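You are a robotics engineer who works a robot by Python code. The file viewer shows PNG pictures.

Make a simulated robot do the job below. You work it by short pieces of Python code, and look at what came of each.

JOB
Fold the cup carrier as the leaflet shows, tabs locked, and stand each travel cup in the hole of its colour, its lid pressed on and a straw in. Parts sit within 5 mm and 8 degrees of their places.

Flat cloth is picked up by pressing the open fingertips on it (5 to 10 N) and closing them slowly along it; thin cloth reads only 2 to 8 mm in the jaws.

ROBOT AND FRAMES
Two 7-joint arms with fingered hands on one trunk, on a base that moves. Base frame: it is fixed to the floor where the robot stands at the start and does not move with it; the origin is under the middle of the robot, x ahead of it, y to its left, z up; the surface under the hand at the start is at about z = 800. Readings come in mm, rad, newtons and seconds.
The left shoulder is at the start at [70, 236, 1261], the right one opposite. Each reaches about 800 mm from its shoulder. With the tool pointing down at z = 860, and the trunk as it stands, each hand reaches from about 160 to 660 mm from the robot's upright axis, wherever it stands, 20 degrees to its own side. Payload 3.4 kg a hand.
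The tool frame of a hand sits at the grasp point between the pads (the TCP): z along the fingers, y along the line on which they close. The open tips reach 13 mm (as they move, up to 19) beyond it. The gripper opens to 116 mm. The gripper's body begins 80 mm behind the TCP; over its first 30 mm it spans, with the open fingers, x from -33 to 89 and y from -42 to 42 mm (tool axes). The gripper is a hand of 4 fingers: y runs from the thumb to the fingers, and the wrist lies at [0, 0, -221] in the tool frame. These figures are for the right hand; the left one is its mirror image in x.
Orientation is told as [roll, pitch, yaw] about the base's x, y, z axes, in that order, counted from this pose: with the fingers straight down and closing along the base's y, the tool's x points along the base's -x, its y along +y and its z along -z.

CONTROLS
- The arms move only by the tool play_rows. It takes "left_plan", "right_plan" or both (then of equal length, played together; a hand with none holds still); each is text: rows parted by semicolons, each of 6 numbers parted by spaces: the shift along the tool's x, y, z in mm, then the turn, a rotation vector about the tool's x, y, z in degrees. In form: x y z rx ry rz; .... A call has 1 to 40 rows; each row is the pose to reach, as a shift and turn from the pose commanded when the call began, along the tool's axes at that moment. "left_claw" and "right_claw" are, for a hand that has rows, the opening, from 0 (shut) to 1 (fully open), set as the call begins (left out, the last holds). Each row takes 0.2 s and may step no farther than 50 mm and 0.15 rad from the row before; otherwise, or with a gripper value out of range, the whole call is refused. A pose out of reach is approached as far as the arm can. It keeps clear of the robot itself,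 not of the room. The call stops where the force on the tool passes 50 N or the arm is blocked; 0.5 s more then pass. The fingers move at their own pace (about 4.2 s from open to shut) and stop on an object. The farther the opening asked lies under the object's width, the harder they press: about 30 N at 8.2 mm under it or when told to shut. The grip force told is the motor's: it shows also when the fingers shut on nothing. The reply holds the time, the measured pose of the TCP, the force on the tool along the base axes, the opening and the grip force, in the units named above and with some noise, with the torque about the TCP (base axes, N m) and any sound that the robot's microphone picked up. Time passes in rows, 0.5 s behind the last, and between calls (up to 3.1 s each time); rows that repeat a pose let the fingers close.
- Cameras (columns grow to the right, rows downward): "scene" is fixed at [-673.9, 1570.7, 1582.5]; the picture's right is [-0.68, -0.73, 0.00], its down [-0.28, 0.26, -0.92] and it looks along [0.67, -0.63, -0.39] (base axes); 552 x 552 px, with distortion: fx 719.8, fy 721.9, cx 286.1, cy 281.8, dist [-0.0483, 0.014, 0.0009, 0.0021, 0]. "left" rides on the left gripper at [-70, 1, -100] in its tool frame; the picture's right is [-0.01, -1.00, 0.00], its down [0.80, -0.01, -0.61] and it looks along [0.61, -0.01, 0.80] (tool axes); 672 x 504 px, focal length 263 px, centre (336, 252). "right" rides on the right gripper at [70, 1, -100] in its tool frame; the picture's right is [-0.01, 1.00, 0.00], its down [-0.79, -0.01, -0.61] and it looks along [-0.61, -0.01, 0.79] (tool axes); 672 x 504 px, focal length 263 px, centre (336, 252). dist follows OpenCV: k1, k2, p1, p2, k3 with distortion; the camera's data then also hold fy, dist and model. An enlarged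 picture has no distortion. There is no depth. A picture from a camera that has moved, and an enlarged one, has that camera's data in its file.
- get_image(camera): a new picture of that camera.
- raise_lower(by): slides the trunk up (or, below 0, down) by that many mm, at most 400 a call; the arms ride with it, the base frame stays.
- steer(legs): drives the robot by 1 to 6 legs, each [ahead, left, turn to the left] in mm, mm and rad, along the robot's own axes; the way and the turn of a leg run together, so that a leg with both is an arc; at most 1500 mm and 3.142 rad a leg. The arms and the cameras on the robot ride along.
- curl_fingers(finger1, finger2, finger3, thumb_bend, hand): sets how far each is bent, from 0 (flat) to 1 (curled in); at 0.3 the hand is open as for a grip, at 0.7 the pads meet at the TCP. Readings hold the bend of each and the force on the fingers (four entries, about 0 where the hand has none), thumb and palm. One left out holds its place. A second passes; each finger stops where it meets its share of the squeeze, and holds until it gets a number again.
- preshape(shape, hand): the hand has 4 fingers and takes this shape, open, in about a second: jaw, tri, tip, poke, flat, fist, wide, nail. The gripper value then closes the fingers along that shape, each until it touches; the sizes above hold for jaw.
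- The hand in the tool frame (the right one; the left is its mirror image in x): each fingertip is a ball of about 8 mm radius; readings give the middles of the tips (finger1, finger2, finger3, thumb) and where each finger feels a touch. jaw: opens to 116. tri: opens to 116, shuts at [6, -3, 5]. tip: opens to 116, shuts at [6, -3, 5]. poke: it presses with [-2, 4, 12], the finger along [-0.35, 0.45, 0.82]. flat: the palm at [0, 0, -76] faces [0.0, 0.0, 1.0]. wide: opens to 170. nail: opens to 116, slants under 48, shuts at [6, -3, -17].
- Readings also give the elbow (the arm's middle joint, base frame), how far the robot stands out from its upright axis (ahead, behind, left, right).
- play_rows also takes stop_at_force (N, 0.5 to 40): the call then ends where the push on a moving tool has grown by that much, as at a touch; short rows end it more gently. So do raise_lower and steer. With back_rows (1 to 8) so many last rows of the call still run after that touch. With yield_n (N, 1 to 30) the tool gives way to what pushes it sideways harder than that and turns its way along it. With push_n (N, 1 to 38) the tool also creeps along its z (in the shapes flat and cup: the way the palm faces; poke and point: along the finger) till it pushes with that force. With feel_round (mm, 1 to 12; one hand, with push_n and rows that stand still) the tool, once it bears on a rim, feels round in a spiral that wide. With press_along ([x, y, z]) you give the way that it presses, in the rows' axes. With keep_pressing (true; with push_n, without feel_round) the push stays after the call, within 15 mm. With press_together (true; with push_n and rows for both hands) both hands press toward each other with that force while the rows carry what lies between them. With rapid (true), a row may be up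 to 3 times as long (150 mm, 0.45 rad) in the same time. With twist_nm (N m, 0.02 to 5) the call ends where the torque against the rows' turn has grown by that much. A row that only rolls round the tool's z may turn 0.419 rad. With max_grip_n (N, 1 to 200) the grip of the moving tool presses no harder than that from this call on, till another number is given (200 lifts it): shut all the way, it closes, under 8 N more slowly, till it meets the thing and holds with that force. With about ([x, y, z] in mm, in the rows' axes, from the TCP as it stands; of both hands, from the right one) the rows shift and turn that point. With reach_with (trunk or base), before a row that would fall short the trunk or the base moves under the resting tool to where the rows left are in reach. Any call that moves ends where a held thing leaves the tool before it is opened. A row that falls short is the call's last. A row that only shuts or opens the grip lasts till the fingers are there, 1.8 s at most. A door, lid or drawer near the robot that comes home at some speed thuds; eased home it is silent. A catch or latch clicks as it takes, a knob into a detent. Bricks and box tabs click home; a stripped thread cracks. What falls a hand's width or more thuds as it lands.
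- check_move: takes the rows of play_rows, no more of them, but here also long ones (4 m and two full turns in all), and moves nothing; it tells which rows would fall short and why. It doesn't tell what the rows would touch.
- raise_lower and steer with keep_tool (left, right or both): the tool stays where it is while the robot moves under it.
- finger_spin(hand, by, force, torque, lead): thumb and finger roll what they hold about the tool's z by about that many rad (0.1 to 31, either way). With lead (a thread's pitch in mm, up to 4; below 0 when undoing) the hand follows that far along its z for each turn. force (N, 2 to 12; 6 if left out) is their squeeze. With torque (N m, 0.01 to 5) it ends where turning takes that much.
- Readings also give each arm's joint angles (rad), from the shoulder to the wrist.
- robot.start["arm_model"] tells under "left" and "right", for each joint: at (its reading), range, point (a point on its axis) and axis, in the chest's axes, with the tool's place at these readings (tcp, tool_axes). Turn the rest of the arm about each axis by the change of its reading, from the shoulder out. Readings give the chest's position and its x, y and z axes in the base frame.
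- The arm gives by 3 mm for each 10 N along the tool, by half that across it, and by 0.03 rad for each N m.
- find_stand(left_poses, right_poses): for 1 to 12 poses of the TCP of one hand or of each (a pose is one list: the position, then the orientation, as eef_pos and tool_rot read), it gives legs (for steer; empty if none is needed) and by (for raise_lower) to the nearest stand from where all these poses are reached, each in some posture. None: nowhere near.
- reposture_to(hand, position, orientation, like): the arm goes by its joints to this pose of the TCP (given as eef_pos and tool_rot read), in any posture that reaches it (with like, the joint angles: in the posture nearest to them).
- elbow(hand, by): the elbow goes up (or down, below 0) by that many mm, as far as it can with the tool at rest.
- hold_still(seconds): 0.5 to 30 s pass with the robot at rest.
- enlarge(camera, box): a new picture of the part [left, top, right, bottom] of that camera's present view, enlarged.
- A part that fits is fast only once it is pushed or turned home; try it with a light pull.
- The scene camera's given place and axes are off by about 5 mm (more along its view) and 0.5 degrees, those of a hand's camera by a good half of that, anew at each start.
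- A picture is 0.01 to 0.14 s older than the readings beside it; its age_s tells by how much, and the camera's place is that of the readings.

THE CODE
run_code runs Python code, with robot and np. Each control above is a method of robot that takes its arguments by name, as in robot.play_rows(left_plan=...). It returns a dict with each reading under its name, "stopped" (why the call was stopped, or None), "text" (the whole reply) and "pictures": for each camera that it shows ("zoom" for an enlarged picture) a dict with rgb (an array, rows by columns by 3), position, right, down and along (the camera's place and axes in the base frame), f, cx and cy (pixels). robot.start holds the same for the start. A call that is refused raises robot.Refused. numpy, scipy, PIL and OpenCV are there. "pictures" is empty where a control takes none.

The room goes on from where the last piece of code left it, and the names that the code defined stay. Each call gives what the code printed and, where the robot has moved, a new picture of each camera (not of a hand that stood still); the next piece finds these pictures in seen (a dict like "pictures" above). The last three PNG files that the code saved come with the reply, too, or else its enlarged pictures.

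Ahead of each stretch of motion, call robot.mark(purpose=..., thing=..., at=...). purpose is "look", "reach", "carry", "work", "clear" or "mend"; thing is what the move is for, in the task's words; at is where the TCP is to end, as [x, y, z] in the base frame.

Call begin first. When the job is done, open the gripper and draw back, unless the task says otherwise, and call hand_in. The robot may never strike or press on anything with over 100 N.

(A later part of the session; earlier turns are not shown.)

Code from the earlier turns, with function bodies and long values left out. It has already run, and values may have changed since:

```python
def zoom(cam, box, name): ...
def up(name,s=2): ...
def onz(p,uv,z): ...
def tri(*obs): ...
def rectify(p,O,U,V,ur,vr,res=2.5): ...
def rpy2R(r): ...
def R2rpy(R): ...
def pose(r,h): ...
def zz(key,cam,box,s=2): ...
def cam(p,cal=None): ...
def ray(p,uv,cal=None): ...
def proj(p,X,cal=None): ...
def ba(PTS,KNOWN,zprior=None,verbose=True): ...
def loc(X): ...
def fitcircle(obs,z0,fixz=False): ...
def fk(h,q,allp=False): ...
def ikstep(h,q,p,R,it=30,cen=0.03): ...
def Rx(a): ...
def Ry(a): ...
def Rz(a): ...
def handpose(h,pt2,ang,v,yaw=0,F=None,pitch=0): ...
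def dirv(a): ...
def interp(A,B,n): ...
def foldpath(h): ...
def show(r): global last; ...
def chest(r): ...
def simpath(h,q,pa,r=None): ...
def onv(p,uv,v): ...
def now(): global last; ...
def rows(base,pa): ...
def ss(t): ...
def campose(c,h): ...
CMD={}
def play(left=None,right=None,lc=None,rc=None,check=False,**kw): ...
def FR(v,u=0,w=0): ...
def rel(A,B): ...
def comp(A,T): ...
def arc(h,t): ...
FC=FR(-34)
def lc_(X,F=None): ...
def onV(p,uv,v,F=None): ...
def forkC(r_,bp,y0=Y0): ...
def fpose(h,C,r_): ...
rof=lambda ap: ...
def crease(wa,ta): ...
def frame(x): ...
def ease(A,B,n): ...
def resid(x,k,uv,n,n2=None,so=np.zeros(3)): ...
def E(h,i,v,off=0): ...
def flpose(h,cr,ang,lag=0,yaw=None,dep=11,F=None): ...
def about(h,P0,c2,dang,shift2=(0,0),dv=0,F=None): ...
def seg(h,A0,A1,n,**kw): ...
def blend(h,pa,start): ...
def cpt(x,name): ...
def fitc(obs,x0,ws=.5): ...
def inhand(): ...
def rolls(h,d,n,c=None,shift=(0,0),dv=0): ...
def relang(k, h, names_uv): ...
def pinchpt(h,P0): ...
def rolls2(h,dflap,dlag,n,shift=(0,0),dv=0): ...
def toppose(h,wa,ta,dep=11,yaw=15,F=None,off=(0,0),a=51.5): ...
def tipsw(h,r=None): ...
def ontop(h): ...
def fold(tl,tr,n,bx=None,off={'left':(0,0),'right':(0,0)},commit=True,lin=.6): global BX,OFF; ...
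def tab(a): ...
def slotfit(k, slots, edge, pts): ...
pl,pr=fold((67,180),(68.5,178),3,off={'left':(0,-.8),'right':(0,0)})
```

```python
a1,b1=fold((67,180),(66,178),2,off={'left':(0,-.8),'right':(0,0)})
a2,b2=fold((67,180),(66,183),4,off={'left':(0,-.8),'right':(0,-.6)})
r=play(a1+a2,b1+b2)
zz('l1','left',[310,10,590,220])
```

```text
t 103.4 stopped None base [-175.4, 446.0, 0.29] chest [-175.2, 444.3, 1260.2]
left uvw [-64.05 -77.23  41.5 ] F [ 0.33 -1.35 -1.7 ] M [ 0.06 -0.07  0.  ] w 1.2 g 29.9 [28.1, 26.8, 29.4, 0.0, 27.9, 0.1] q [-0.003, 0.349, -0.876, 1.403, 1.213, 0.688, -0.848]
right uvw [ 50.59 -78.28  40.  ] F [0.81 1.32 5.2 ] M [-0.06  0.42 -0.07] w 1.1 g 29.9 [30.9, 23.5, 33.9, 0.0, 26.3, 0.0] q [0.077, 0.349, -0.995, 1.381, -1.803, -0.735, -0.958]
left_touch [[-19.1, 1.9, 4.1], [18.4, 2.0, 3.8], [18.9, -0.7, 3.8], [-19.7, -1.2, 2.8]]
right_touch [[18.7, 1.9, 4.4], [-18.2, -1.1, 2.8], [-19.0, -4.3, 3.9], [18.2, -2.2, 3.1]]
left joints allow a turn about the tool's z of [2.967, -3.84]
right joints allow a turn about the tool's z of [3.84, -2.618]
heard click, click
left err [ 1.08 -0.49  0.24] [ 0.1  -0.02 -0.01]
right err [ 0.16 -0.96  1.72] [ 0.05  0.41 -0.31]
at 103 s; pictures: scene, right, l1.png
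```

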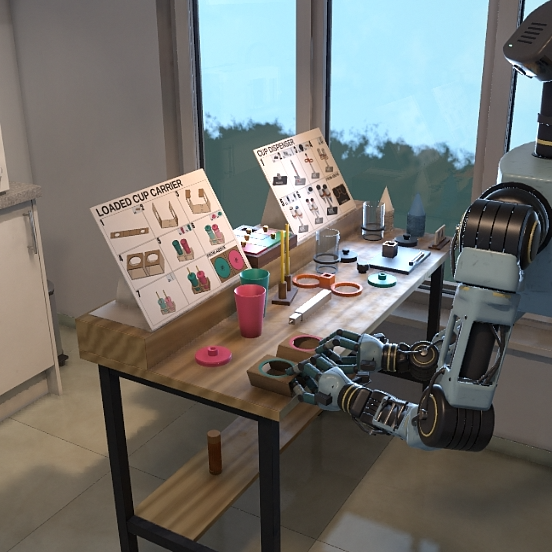

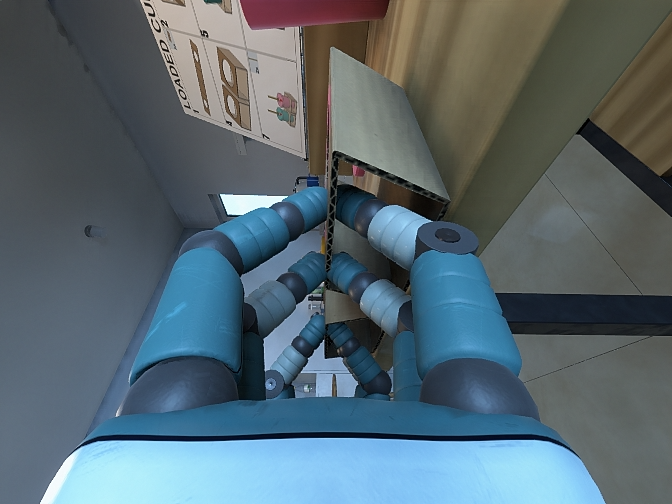

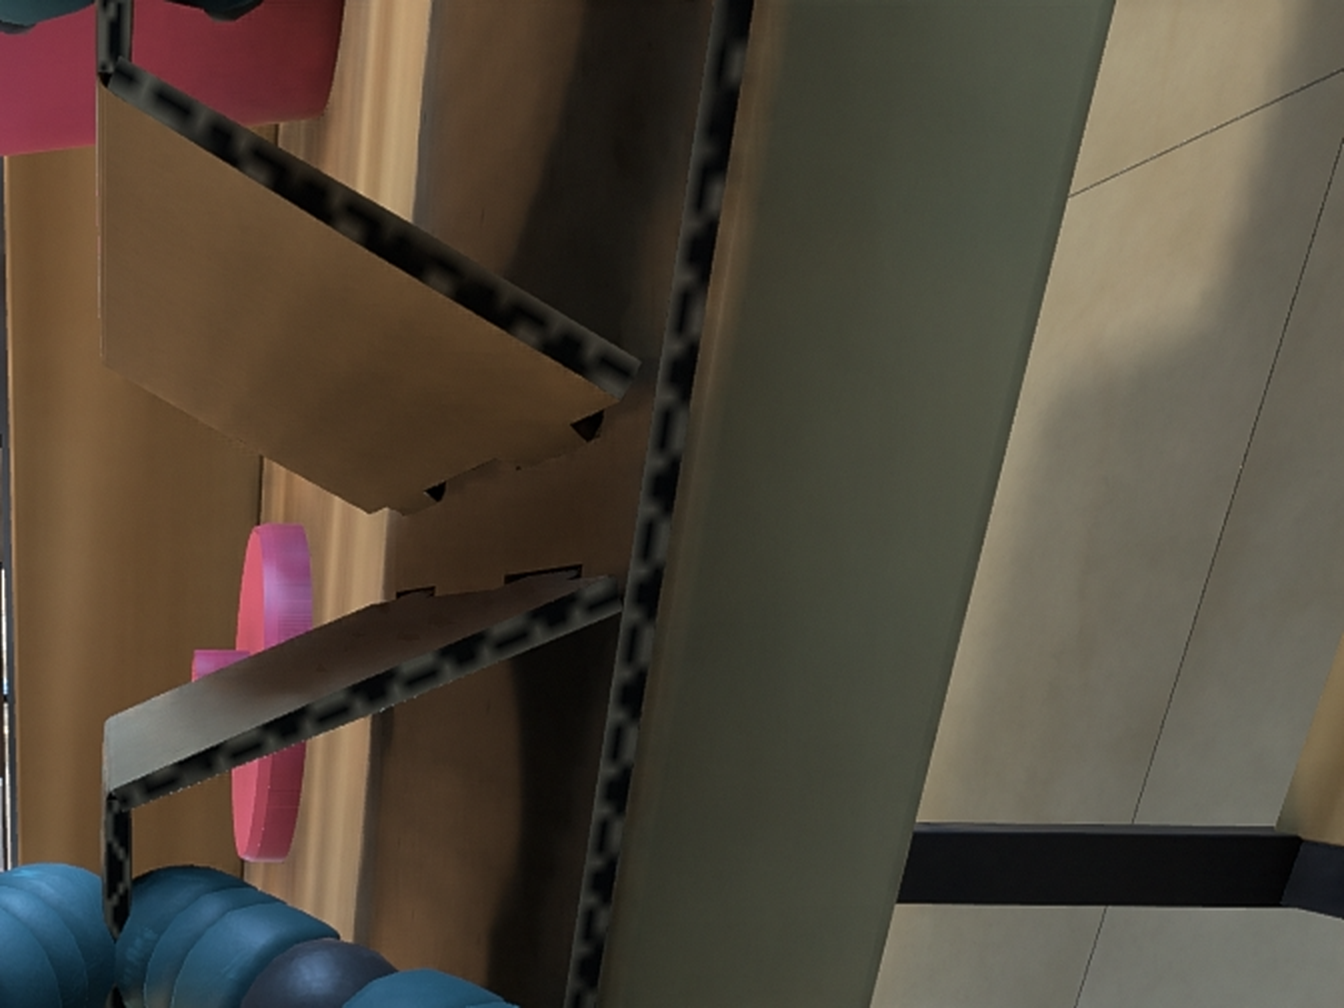

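```python
pl,pr=fold((99,180),(98,180),16,commit=False,lin=1)
ck=play(pl,pr,check=True)
zz('s1','scene',[235,300,415,480])
for i in (8,11,15):
    print(67+2*(i+1),[lc_(pl[i][0]+pl[i][1]@np.array(t)) for t in [(-89,0,-100),(-80,0,-120),(-19,0,5)]],[lc_(pr[i][0]+pr[i][1]@np.array(t)) for t in [(-33,0,-80),(-33,0,-120),(-19,0,5)]])
```

```text
every row is in reach
left fingertips at the last pose, as now bent (base frame): [[288.0, 605.0, 854.0], [287.0, 643.0, 854.0], [287.0, 643.0, 842.0], [288.0, 605.0, 842.0]]
right fingertips at the last pose, as now bent (base frame): [[314.0, 549.0, 843.0], [293.0, 580.0, 845.0], [294.0, 581.0, 857.0], [313.0, 549.0, 855.0]]
85 [array([   8.97, -161.76,   46.51]), array([  -4.91, -178.73,   46.46]), array([-31.36, -42.18,  46.77])] [array([  24.91, -129.64,   45.12]), array([  35.26, -168.28,   45.35]), array([ 16.44, -43.92,  44.92])]
91 [array([  13.88, -161.76,   46.83]), array([  -0.  , -178.73,   46.78]), array([-26.46, -42.18,  47.09])] [array([  20.  , -129.64,   46.08]), array([  30.35, -168.28,   46.22]), array([ 11.52, -43.92,  45.97])]
99 [array([  20.4 , -161.76,   46.46]), array([   6.52, -178.73,   46.41]), array([-19.94, -42.18,  46.72])] [array([  13.47, -129.64,   46.57]), array([  23.82, -168.28,   46.57]), array([  4.99, -43.92,  46.57])]
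at 103 s; pictures: scene, s1.png
```

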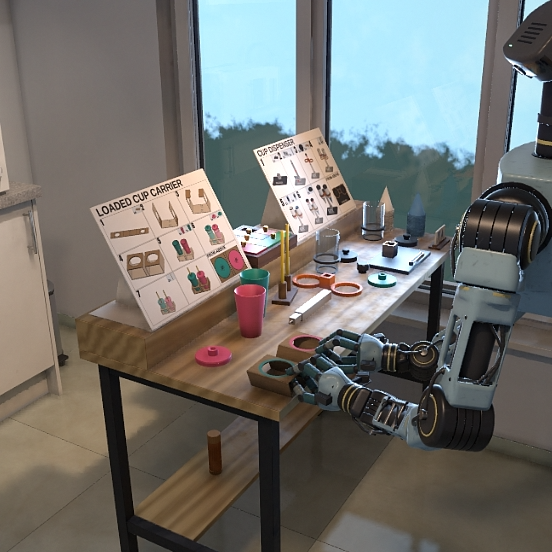

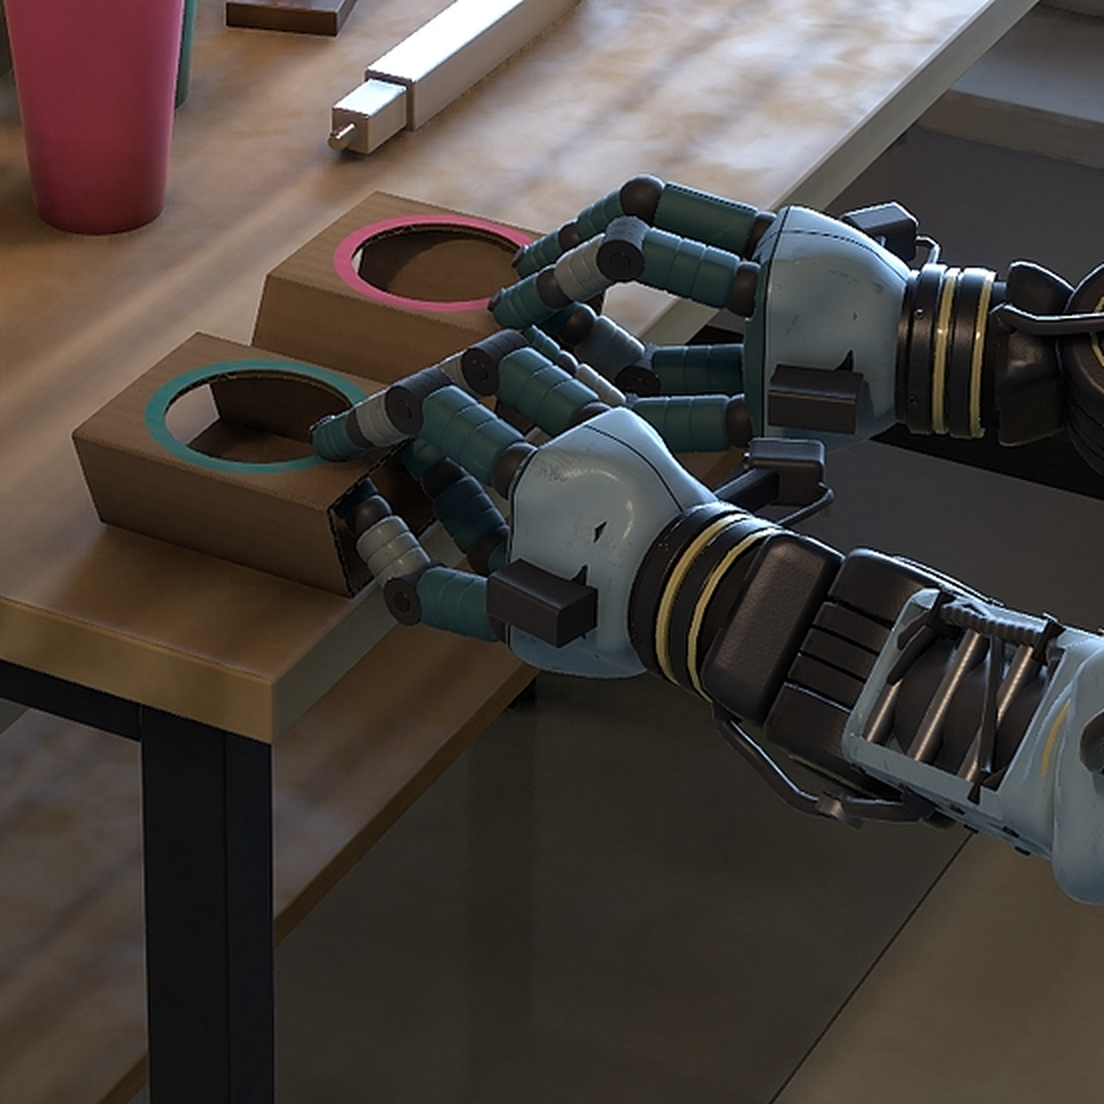

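```python
pl,pr=fold((84.5,180.3),(84,181),8,off={'left':(0,-.6),'right':(0,-.6)})
robot.mark(purpose='work',thing='cup carrier',at=pr[-1][0].tolist())
r=play(pl,pr)
zz('l1','left',[310,10,590,220]); zz('r1','right',[250,30,672,400]); zz('s1','scene',[235,300,415,480])
```

```text
t 105.6 stopped None base [-175.4, 446.0, 0.29] chest [-174.6, 444.7, 1260.4]
left uvw [-59.   -74.97  45.4 ] F [-22.88  -1.87   0.3 ] M [ 0.03  0.01 -0.02] w 1.8 g 29.7 [31.1, 28.8, 27.5, 0.0, 31.6, 0.1] q [0.009, 0.337, -0.888, 1.403, 1.243, 0.7, -0.888]
right uvw [ 44.3  -76.63  42.9 ] F [21.55  2.68 -1.6 ] M [-0.06 -0.07 -0.16] w 1.2 g 30.5 [29.5, 29.3, 27.6, 0.0, 30.1, 0.0] q [0.077, 0.326, -0.995, 1.372, -1.799, -0.747, -0.962]
left_touch [[-18.8, 2.3, 4.4], [18.3, 2.3, 3.9], [19.4, -1.3, 4.3], [-18.4, -0.9, 2.8]]
right_touch [[19.1, 1.2, 3.9], [-18.0, 0.6, 4.1], [-18.9, -3.5, 3.8], [18.6, -2.9, 2.5]]
left joints allow a turn about the tool's z of [2.967, -3.84]
right joints allow a turn about the tool's z of [3.84, -2.618]
left err [-7.7   1.63  0.68] [ 0.11 -0.03  0.45]
right err [ 8.1   0.84 -0.91] [ 0.01 -0.54 -0.88]
at 106 s; pictures: scene, right, left, l1.png, r1.png, s1.png
```

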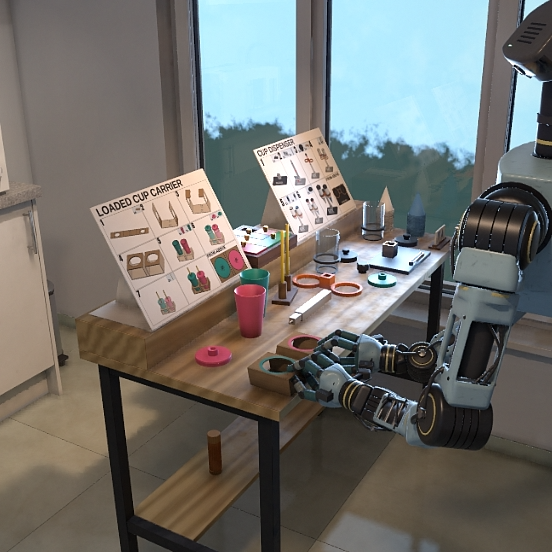

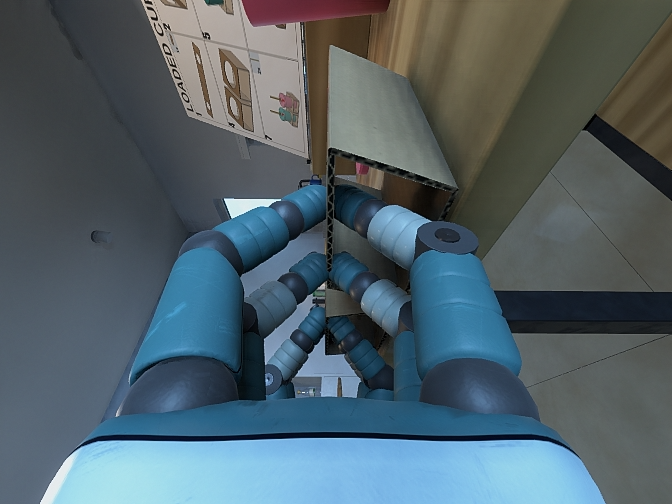

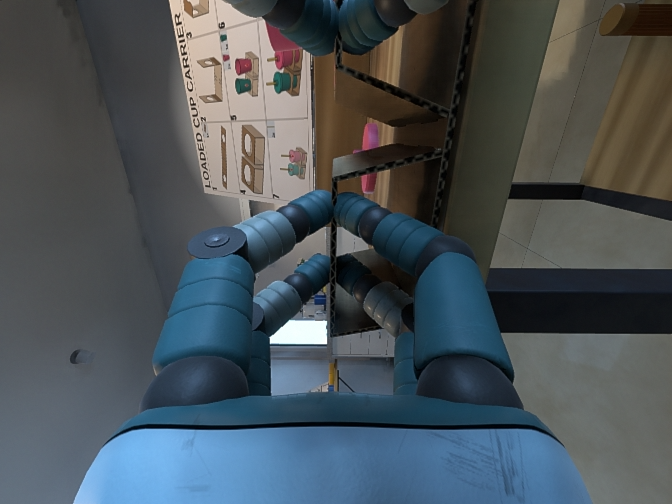

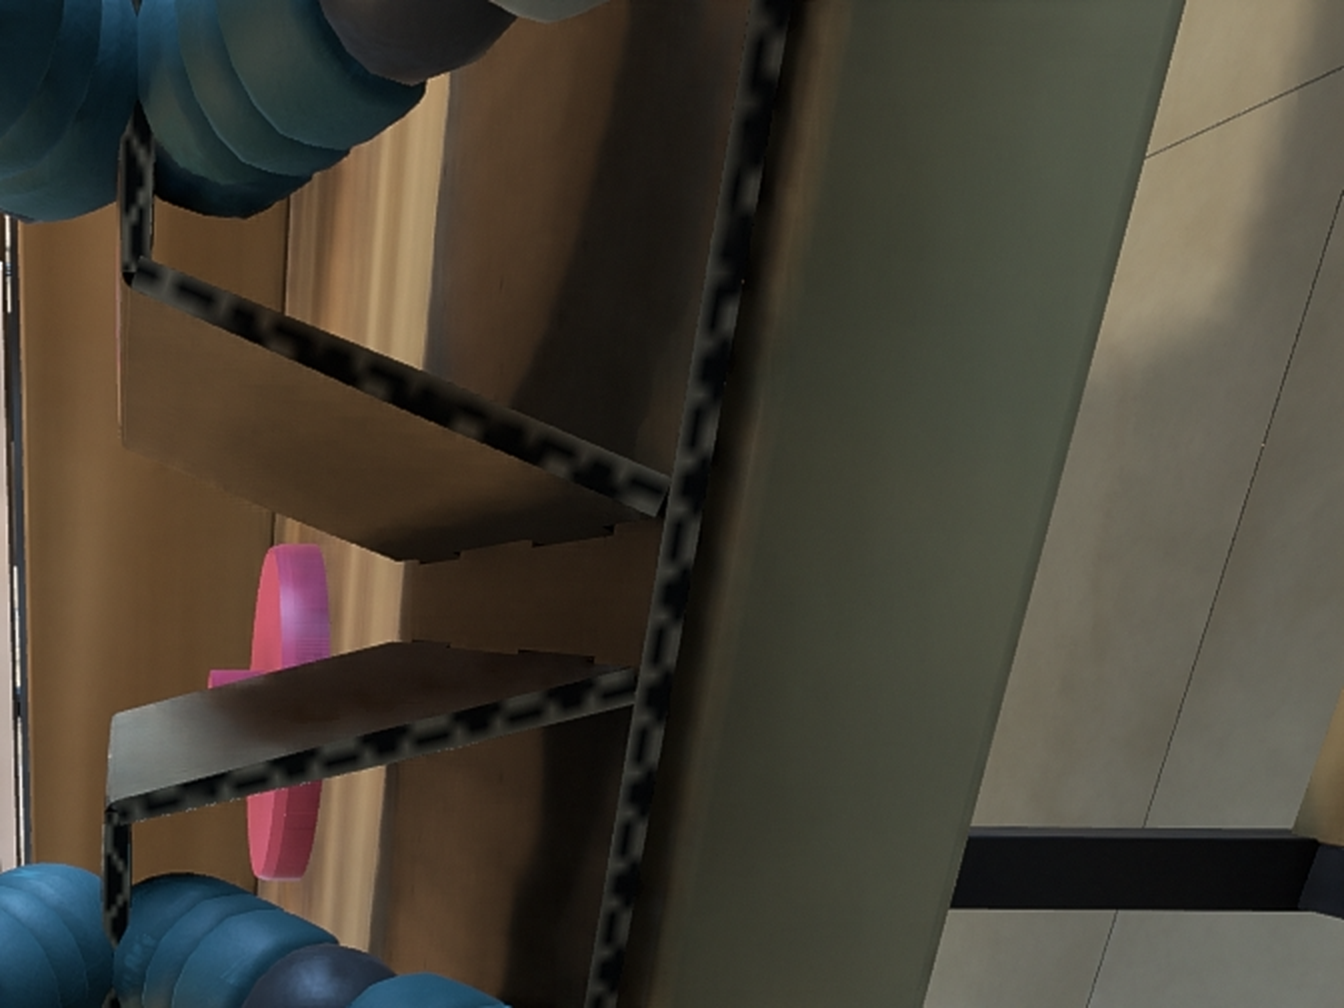

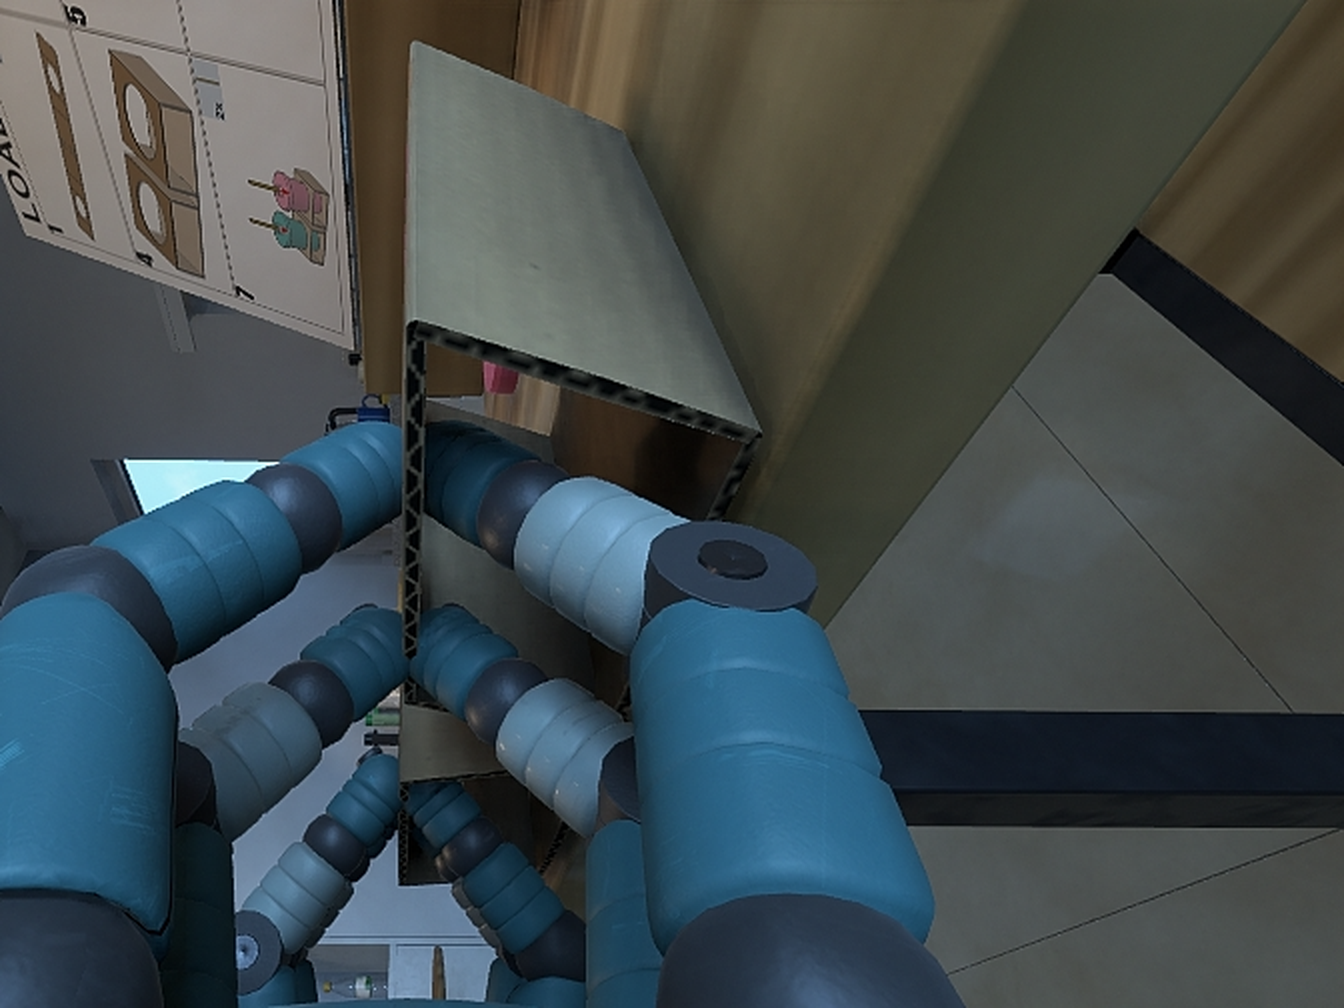

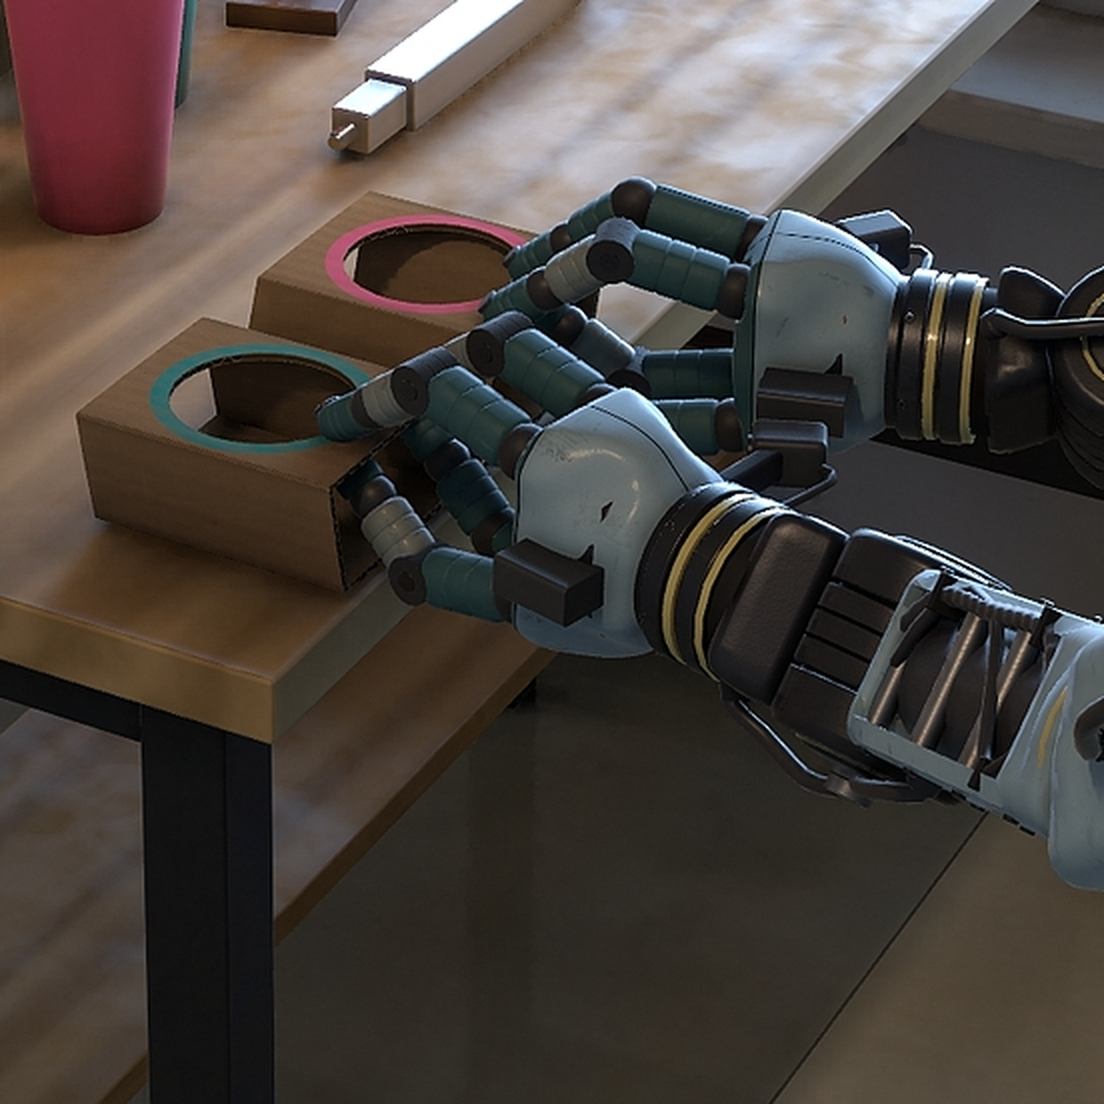

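```python
zz('l2','left',[395,80,485,170])
pl,pr=fold((73,180.3),(72,181),5,off={'left':(0,-.6),'right':(0,-.6)})
robot.mark(purpose='mend',thing='cup carrier',at=pr[-1][0].tolist())
r=play(pl,pr)
zz('l1','left',[310,10,590,220]); zz('l3','left',[395,70,485,160])
```

```text
t 107.1 stopped None base [-175.4, 446.0, 0.29] chest [-174.6, 444.7, 1260.4]
left uvw [-59.24 -76.15  44.  ] F [ 2.51 -2.1   1.1 ] M [ 0.03 -0.05 -0.01] w 2.1 g 30.1 [30.7, 28.2, 28.2, 0.0, 29.5, 0.0] q [0.009, 0.344, -0.892, 1.403, 1.234, 0.695, -0.869]
right uvw [ 44.32 -77.26  42.2 ] F [-2.74  0.6  -1.9 ] M [-0.02 -0.16 -0.12] w 1.2 g 30.2 [29.0, 29.1, 26.0, 0.0, 30.4, 0.1] q [0.079, 0.333, -0.998, 1.374, -1.803, -0.742, -0.949]
left_touch [[-19.4, 1.6, 4.2], [19.4, 2.0, 3.9], [19.0, -0.3, 3.8], [-18.6, -0.8, 3.0]]
right_touch [[19.4, 1.5, 3.9], [-18.2, -0.1, 3.8], [-18.6, -3.4, 4.0], [18.5, -2.2, 3.0]]
left joints allow a turn about the tool's z of [2.967, -3.84]
right joints allow a turn about the tool's z of [3.84, -2.618]
left err [1.27 0.55 1.12] [-0.01 -0.3  -0.18]
right err [-1.47  0.11  0.43] [-0.18 -0.47 -0.25]
at 107 s; pictures: scene, l2.png, l1.png, l3.png
```

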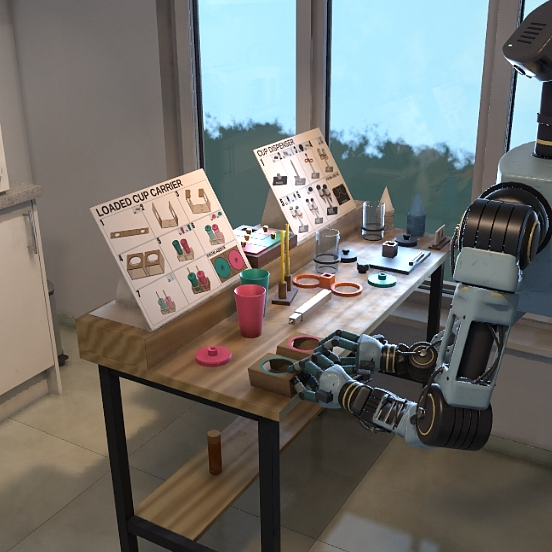

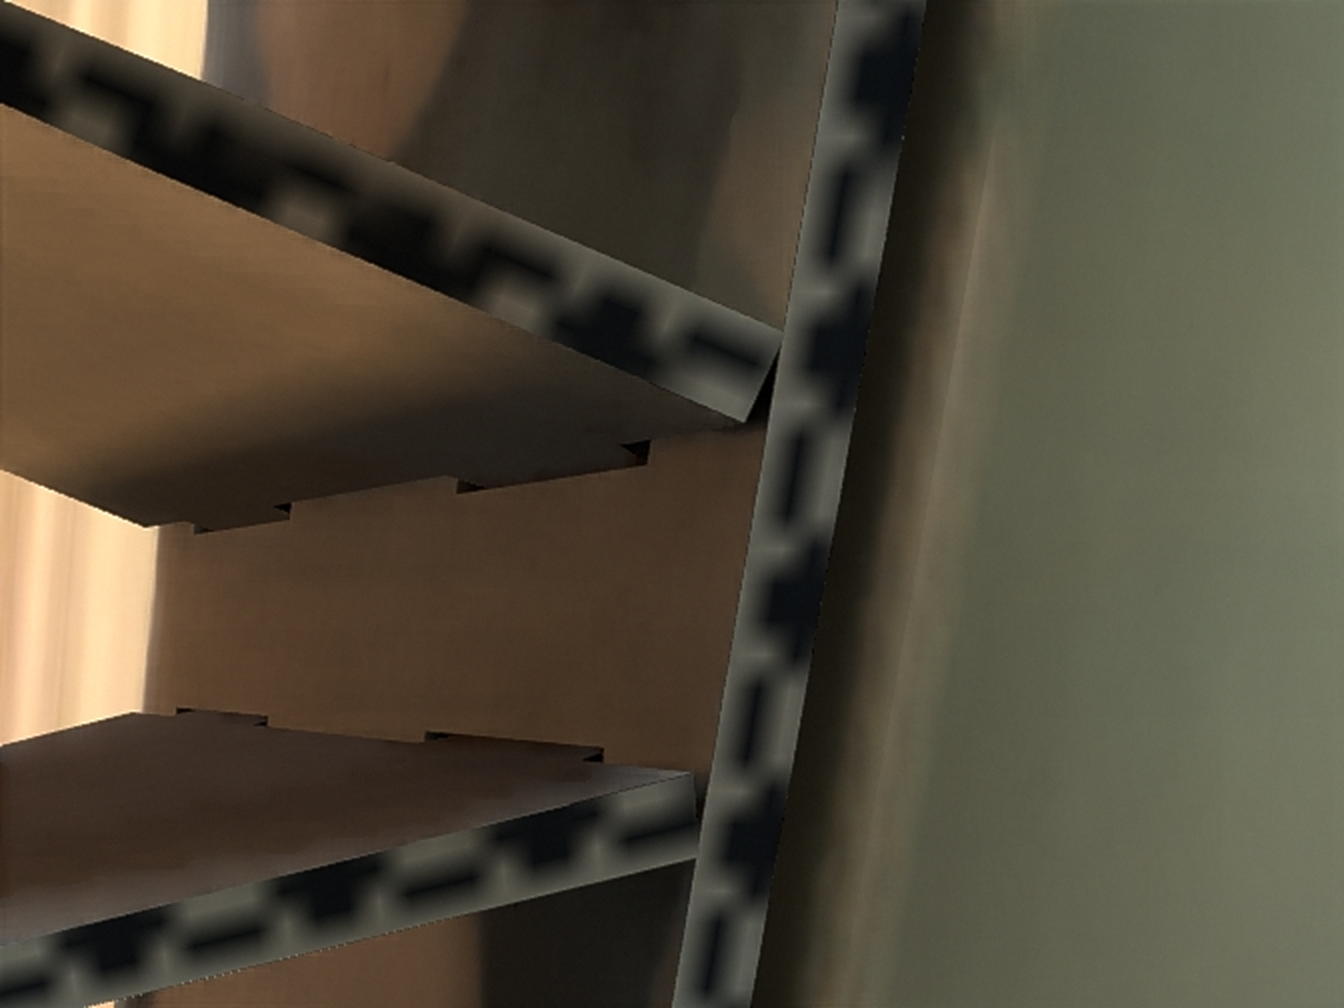

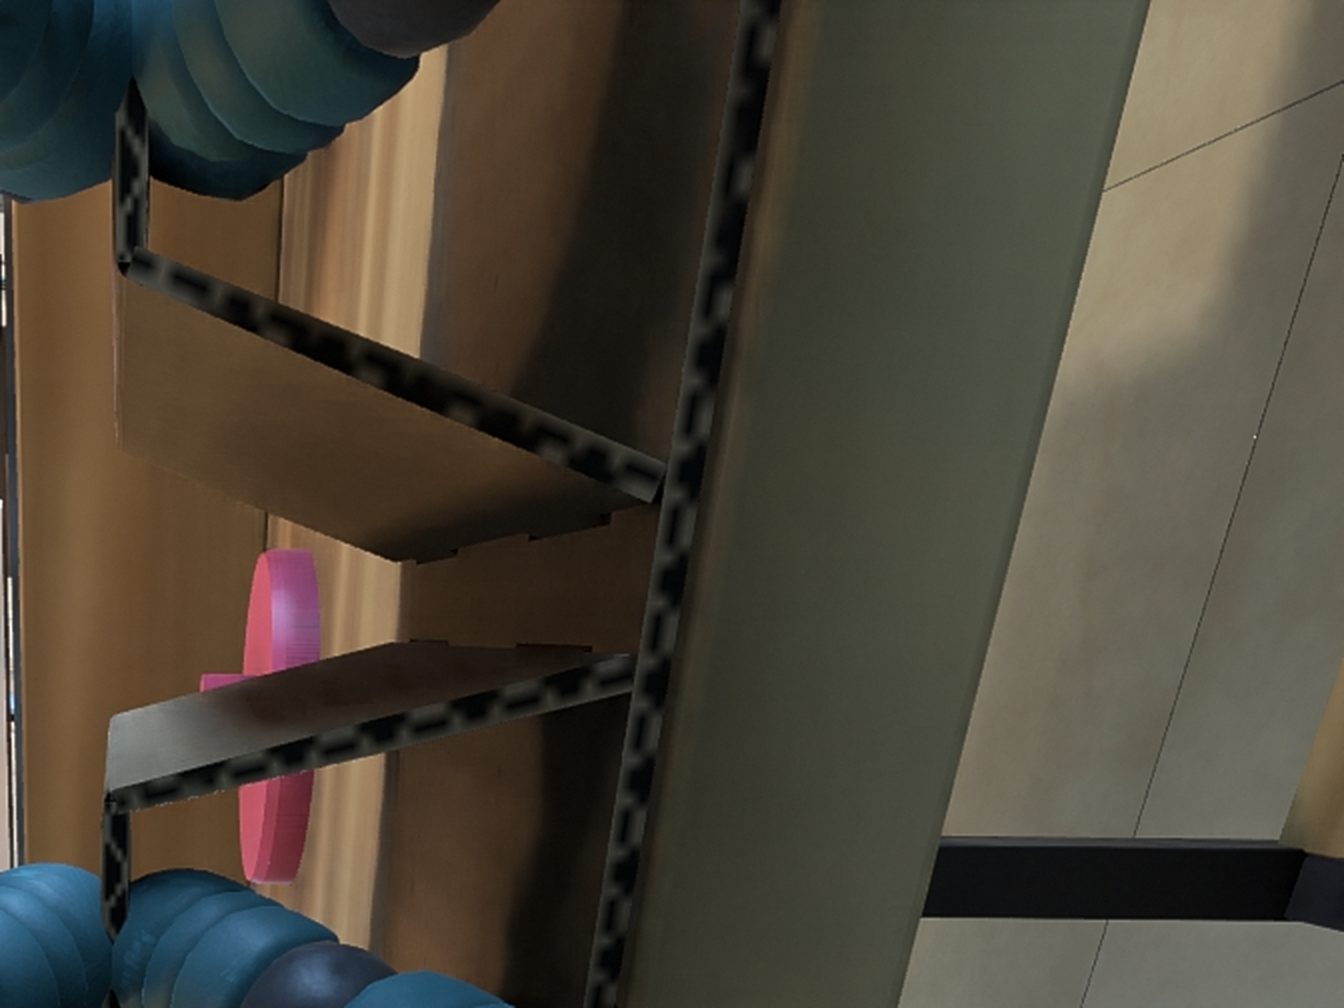

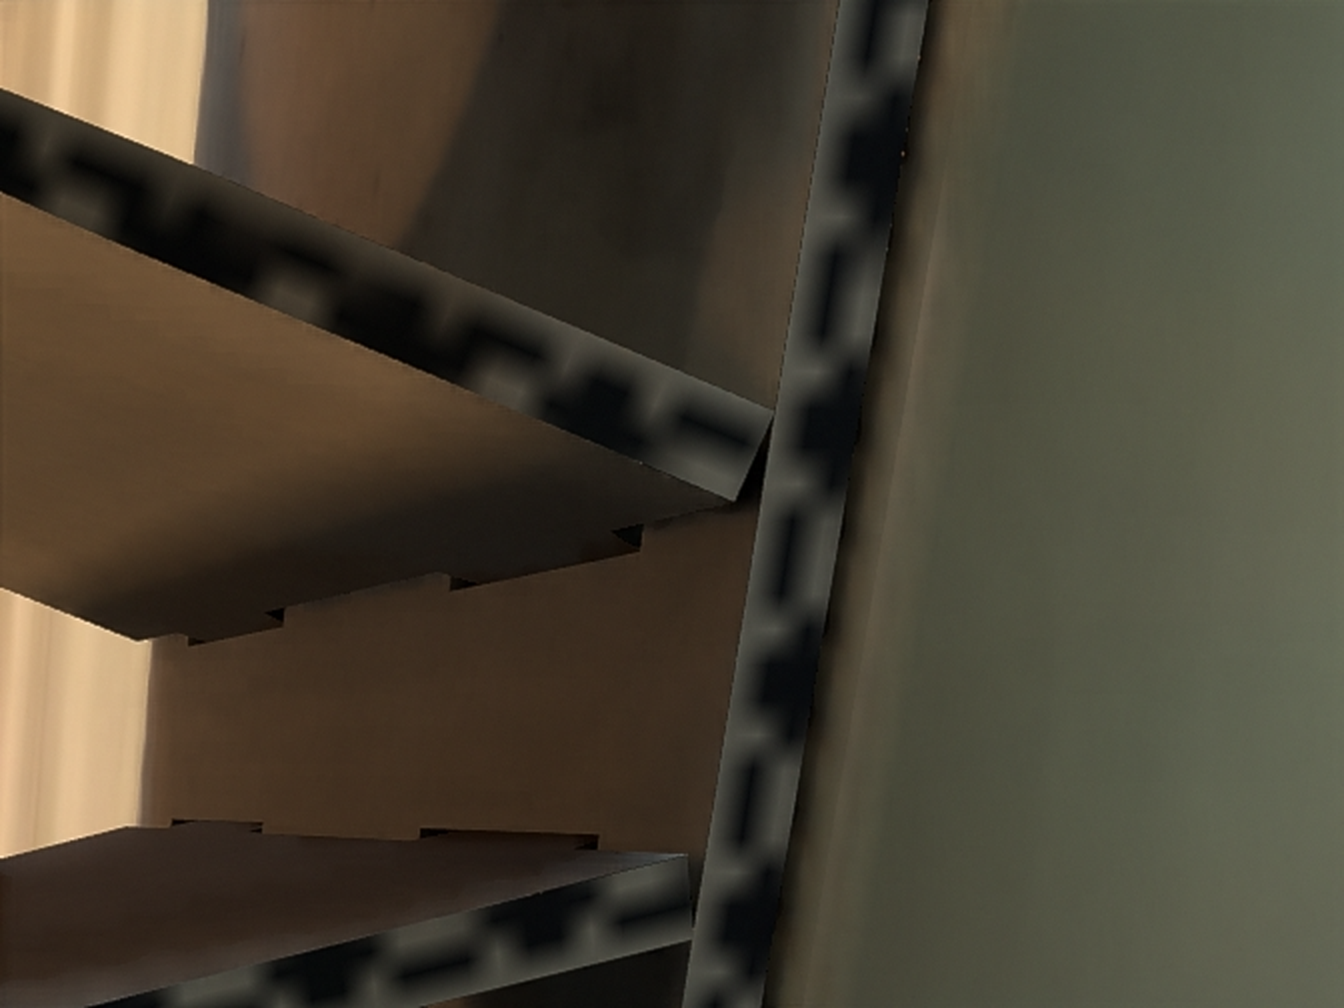

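```python
r=play([CMD['left']]*2,[CMD['right']]*2,lc=13,rc=13)
gl=about('left',CMD['left'],(0,0),0,(6.5,0),1.5,F=FC); gr=about('right',CMD['right'],(0,0),0,(8.5,1),1.5,F=FC)
r=play(ease(CMD['left'],gl,3),ease(CMD['right'],gr,3))
zz('l1','left',[250,0,672,400]); zz('r1','right',[250,30,672,400]); zz('s1','scene',[235,300,415,480])
```

```text
t 108.6 stopped None base [-175.4, 446.0, 0.29] chest [-174.6, 444.7, 1260.4]
left uvw [-61.49 -77.05  42.5 ] F [-0.54 -0.78  0.3 ] M [ 0.03 -0.01 -0.03] w 11.7 g 0.1 [0.1, 0.0, 0.0, 0.0, 0.0, 0.0] q [0.009, 0.346, -0.892, 1.401, 1.236, 0.695, -0.869]
right uvw [ 46.62 -76.9   41.9 ] F [0.25 0.13 0.1 ] M [-0.02  0.03  0.02] w 13.3 g 0.0 [0.0, 0.0, 0.0, 0.0, 0.1, 0.0] q [0.079, 0.34, -1.0, 1.377, -1.808, -0.744, -0.937]
left_mean force [-0.18, -0.83, 0.4]
right_mean force [0.07, 1.3, -0.53]
left joints allow a turn about the tool's z of [2.967, -3.84]
right joints allow a turn about the tool's z of [3.84, -2.618]
left err [-0.97 -0.35 -0.38] [-0.04 -0.17 -0.13]
right err [0.83 0.47 0.13] [ 0.01 -0.3  -0.25]
t 109.9 stopped None base [-175.4, 446.0, 0.29] chest [-174.6, 444.7, 1260.4]
left uvw [-67.32 -74.9   44.3 ] F [0.65 0.43 0.8 ] M [-0.    0.02 -0.03] w 12.4 g 0.1 [0.0, 0.0, 0.0, 0.0, 0.1, 0.0] q [0.007, 0.361, -0.885, 1.412, 1.237, 0.689, -0.86]
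right uvw [ 53.59 -76.25  41.9 ] F [-0.53 -0.37 -0.4 ] M [-0.03  0.02  0.  ] w 13.4 g 0.0 [0.0, 0.0, 0.1, 0.0, 0.0, 0.1] q [0.08, 0.361, -0.997, 1.388, -1.806, -0.738, -0.925]
left joints allow a turn about the tool's z of [2.967, -3.84]
right joints allow a turn about the tool's z of [3.84, -2.618]
left err [-0.29  0.36  1.42] [-0.04 -0.17 -0.13]
right err [-0.69 -0.47 -0.87] [ 0.01 -0.3  -0.25]
at 110 s; pictures: scene, right, left, l1.png, r1.png, s1.png
```

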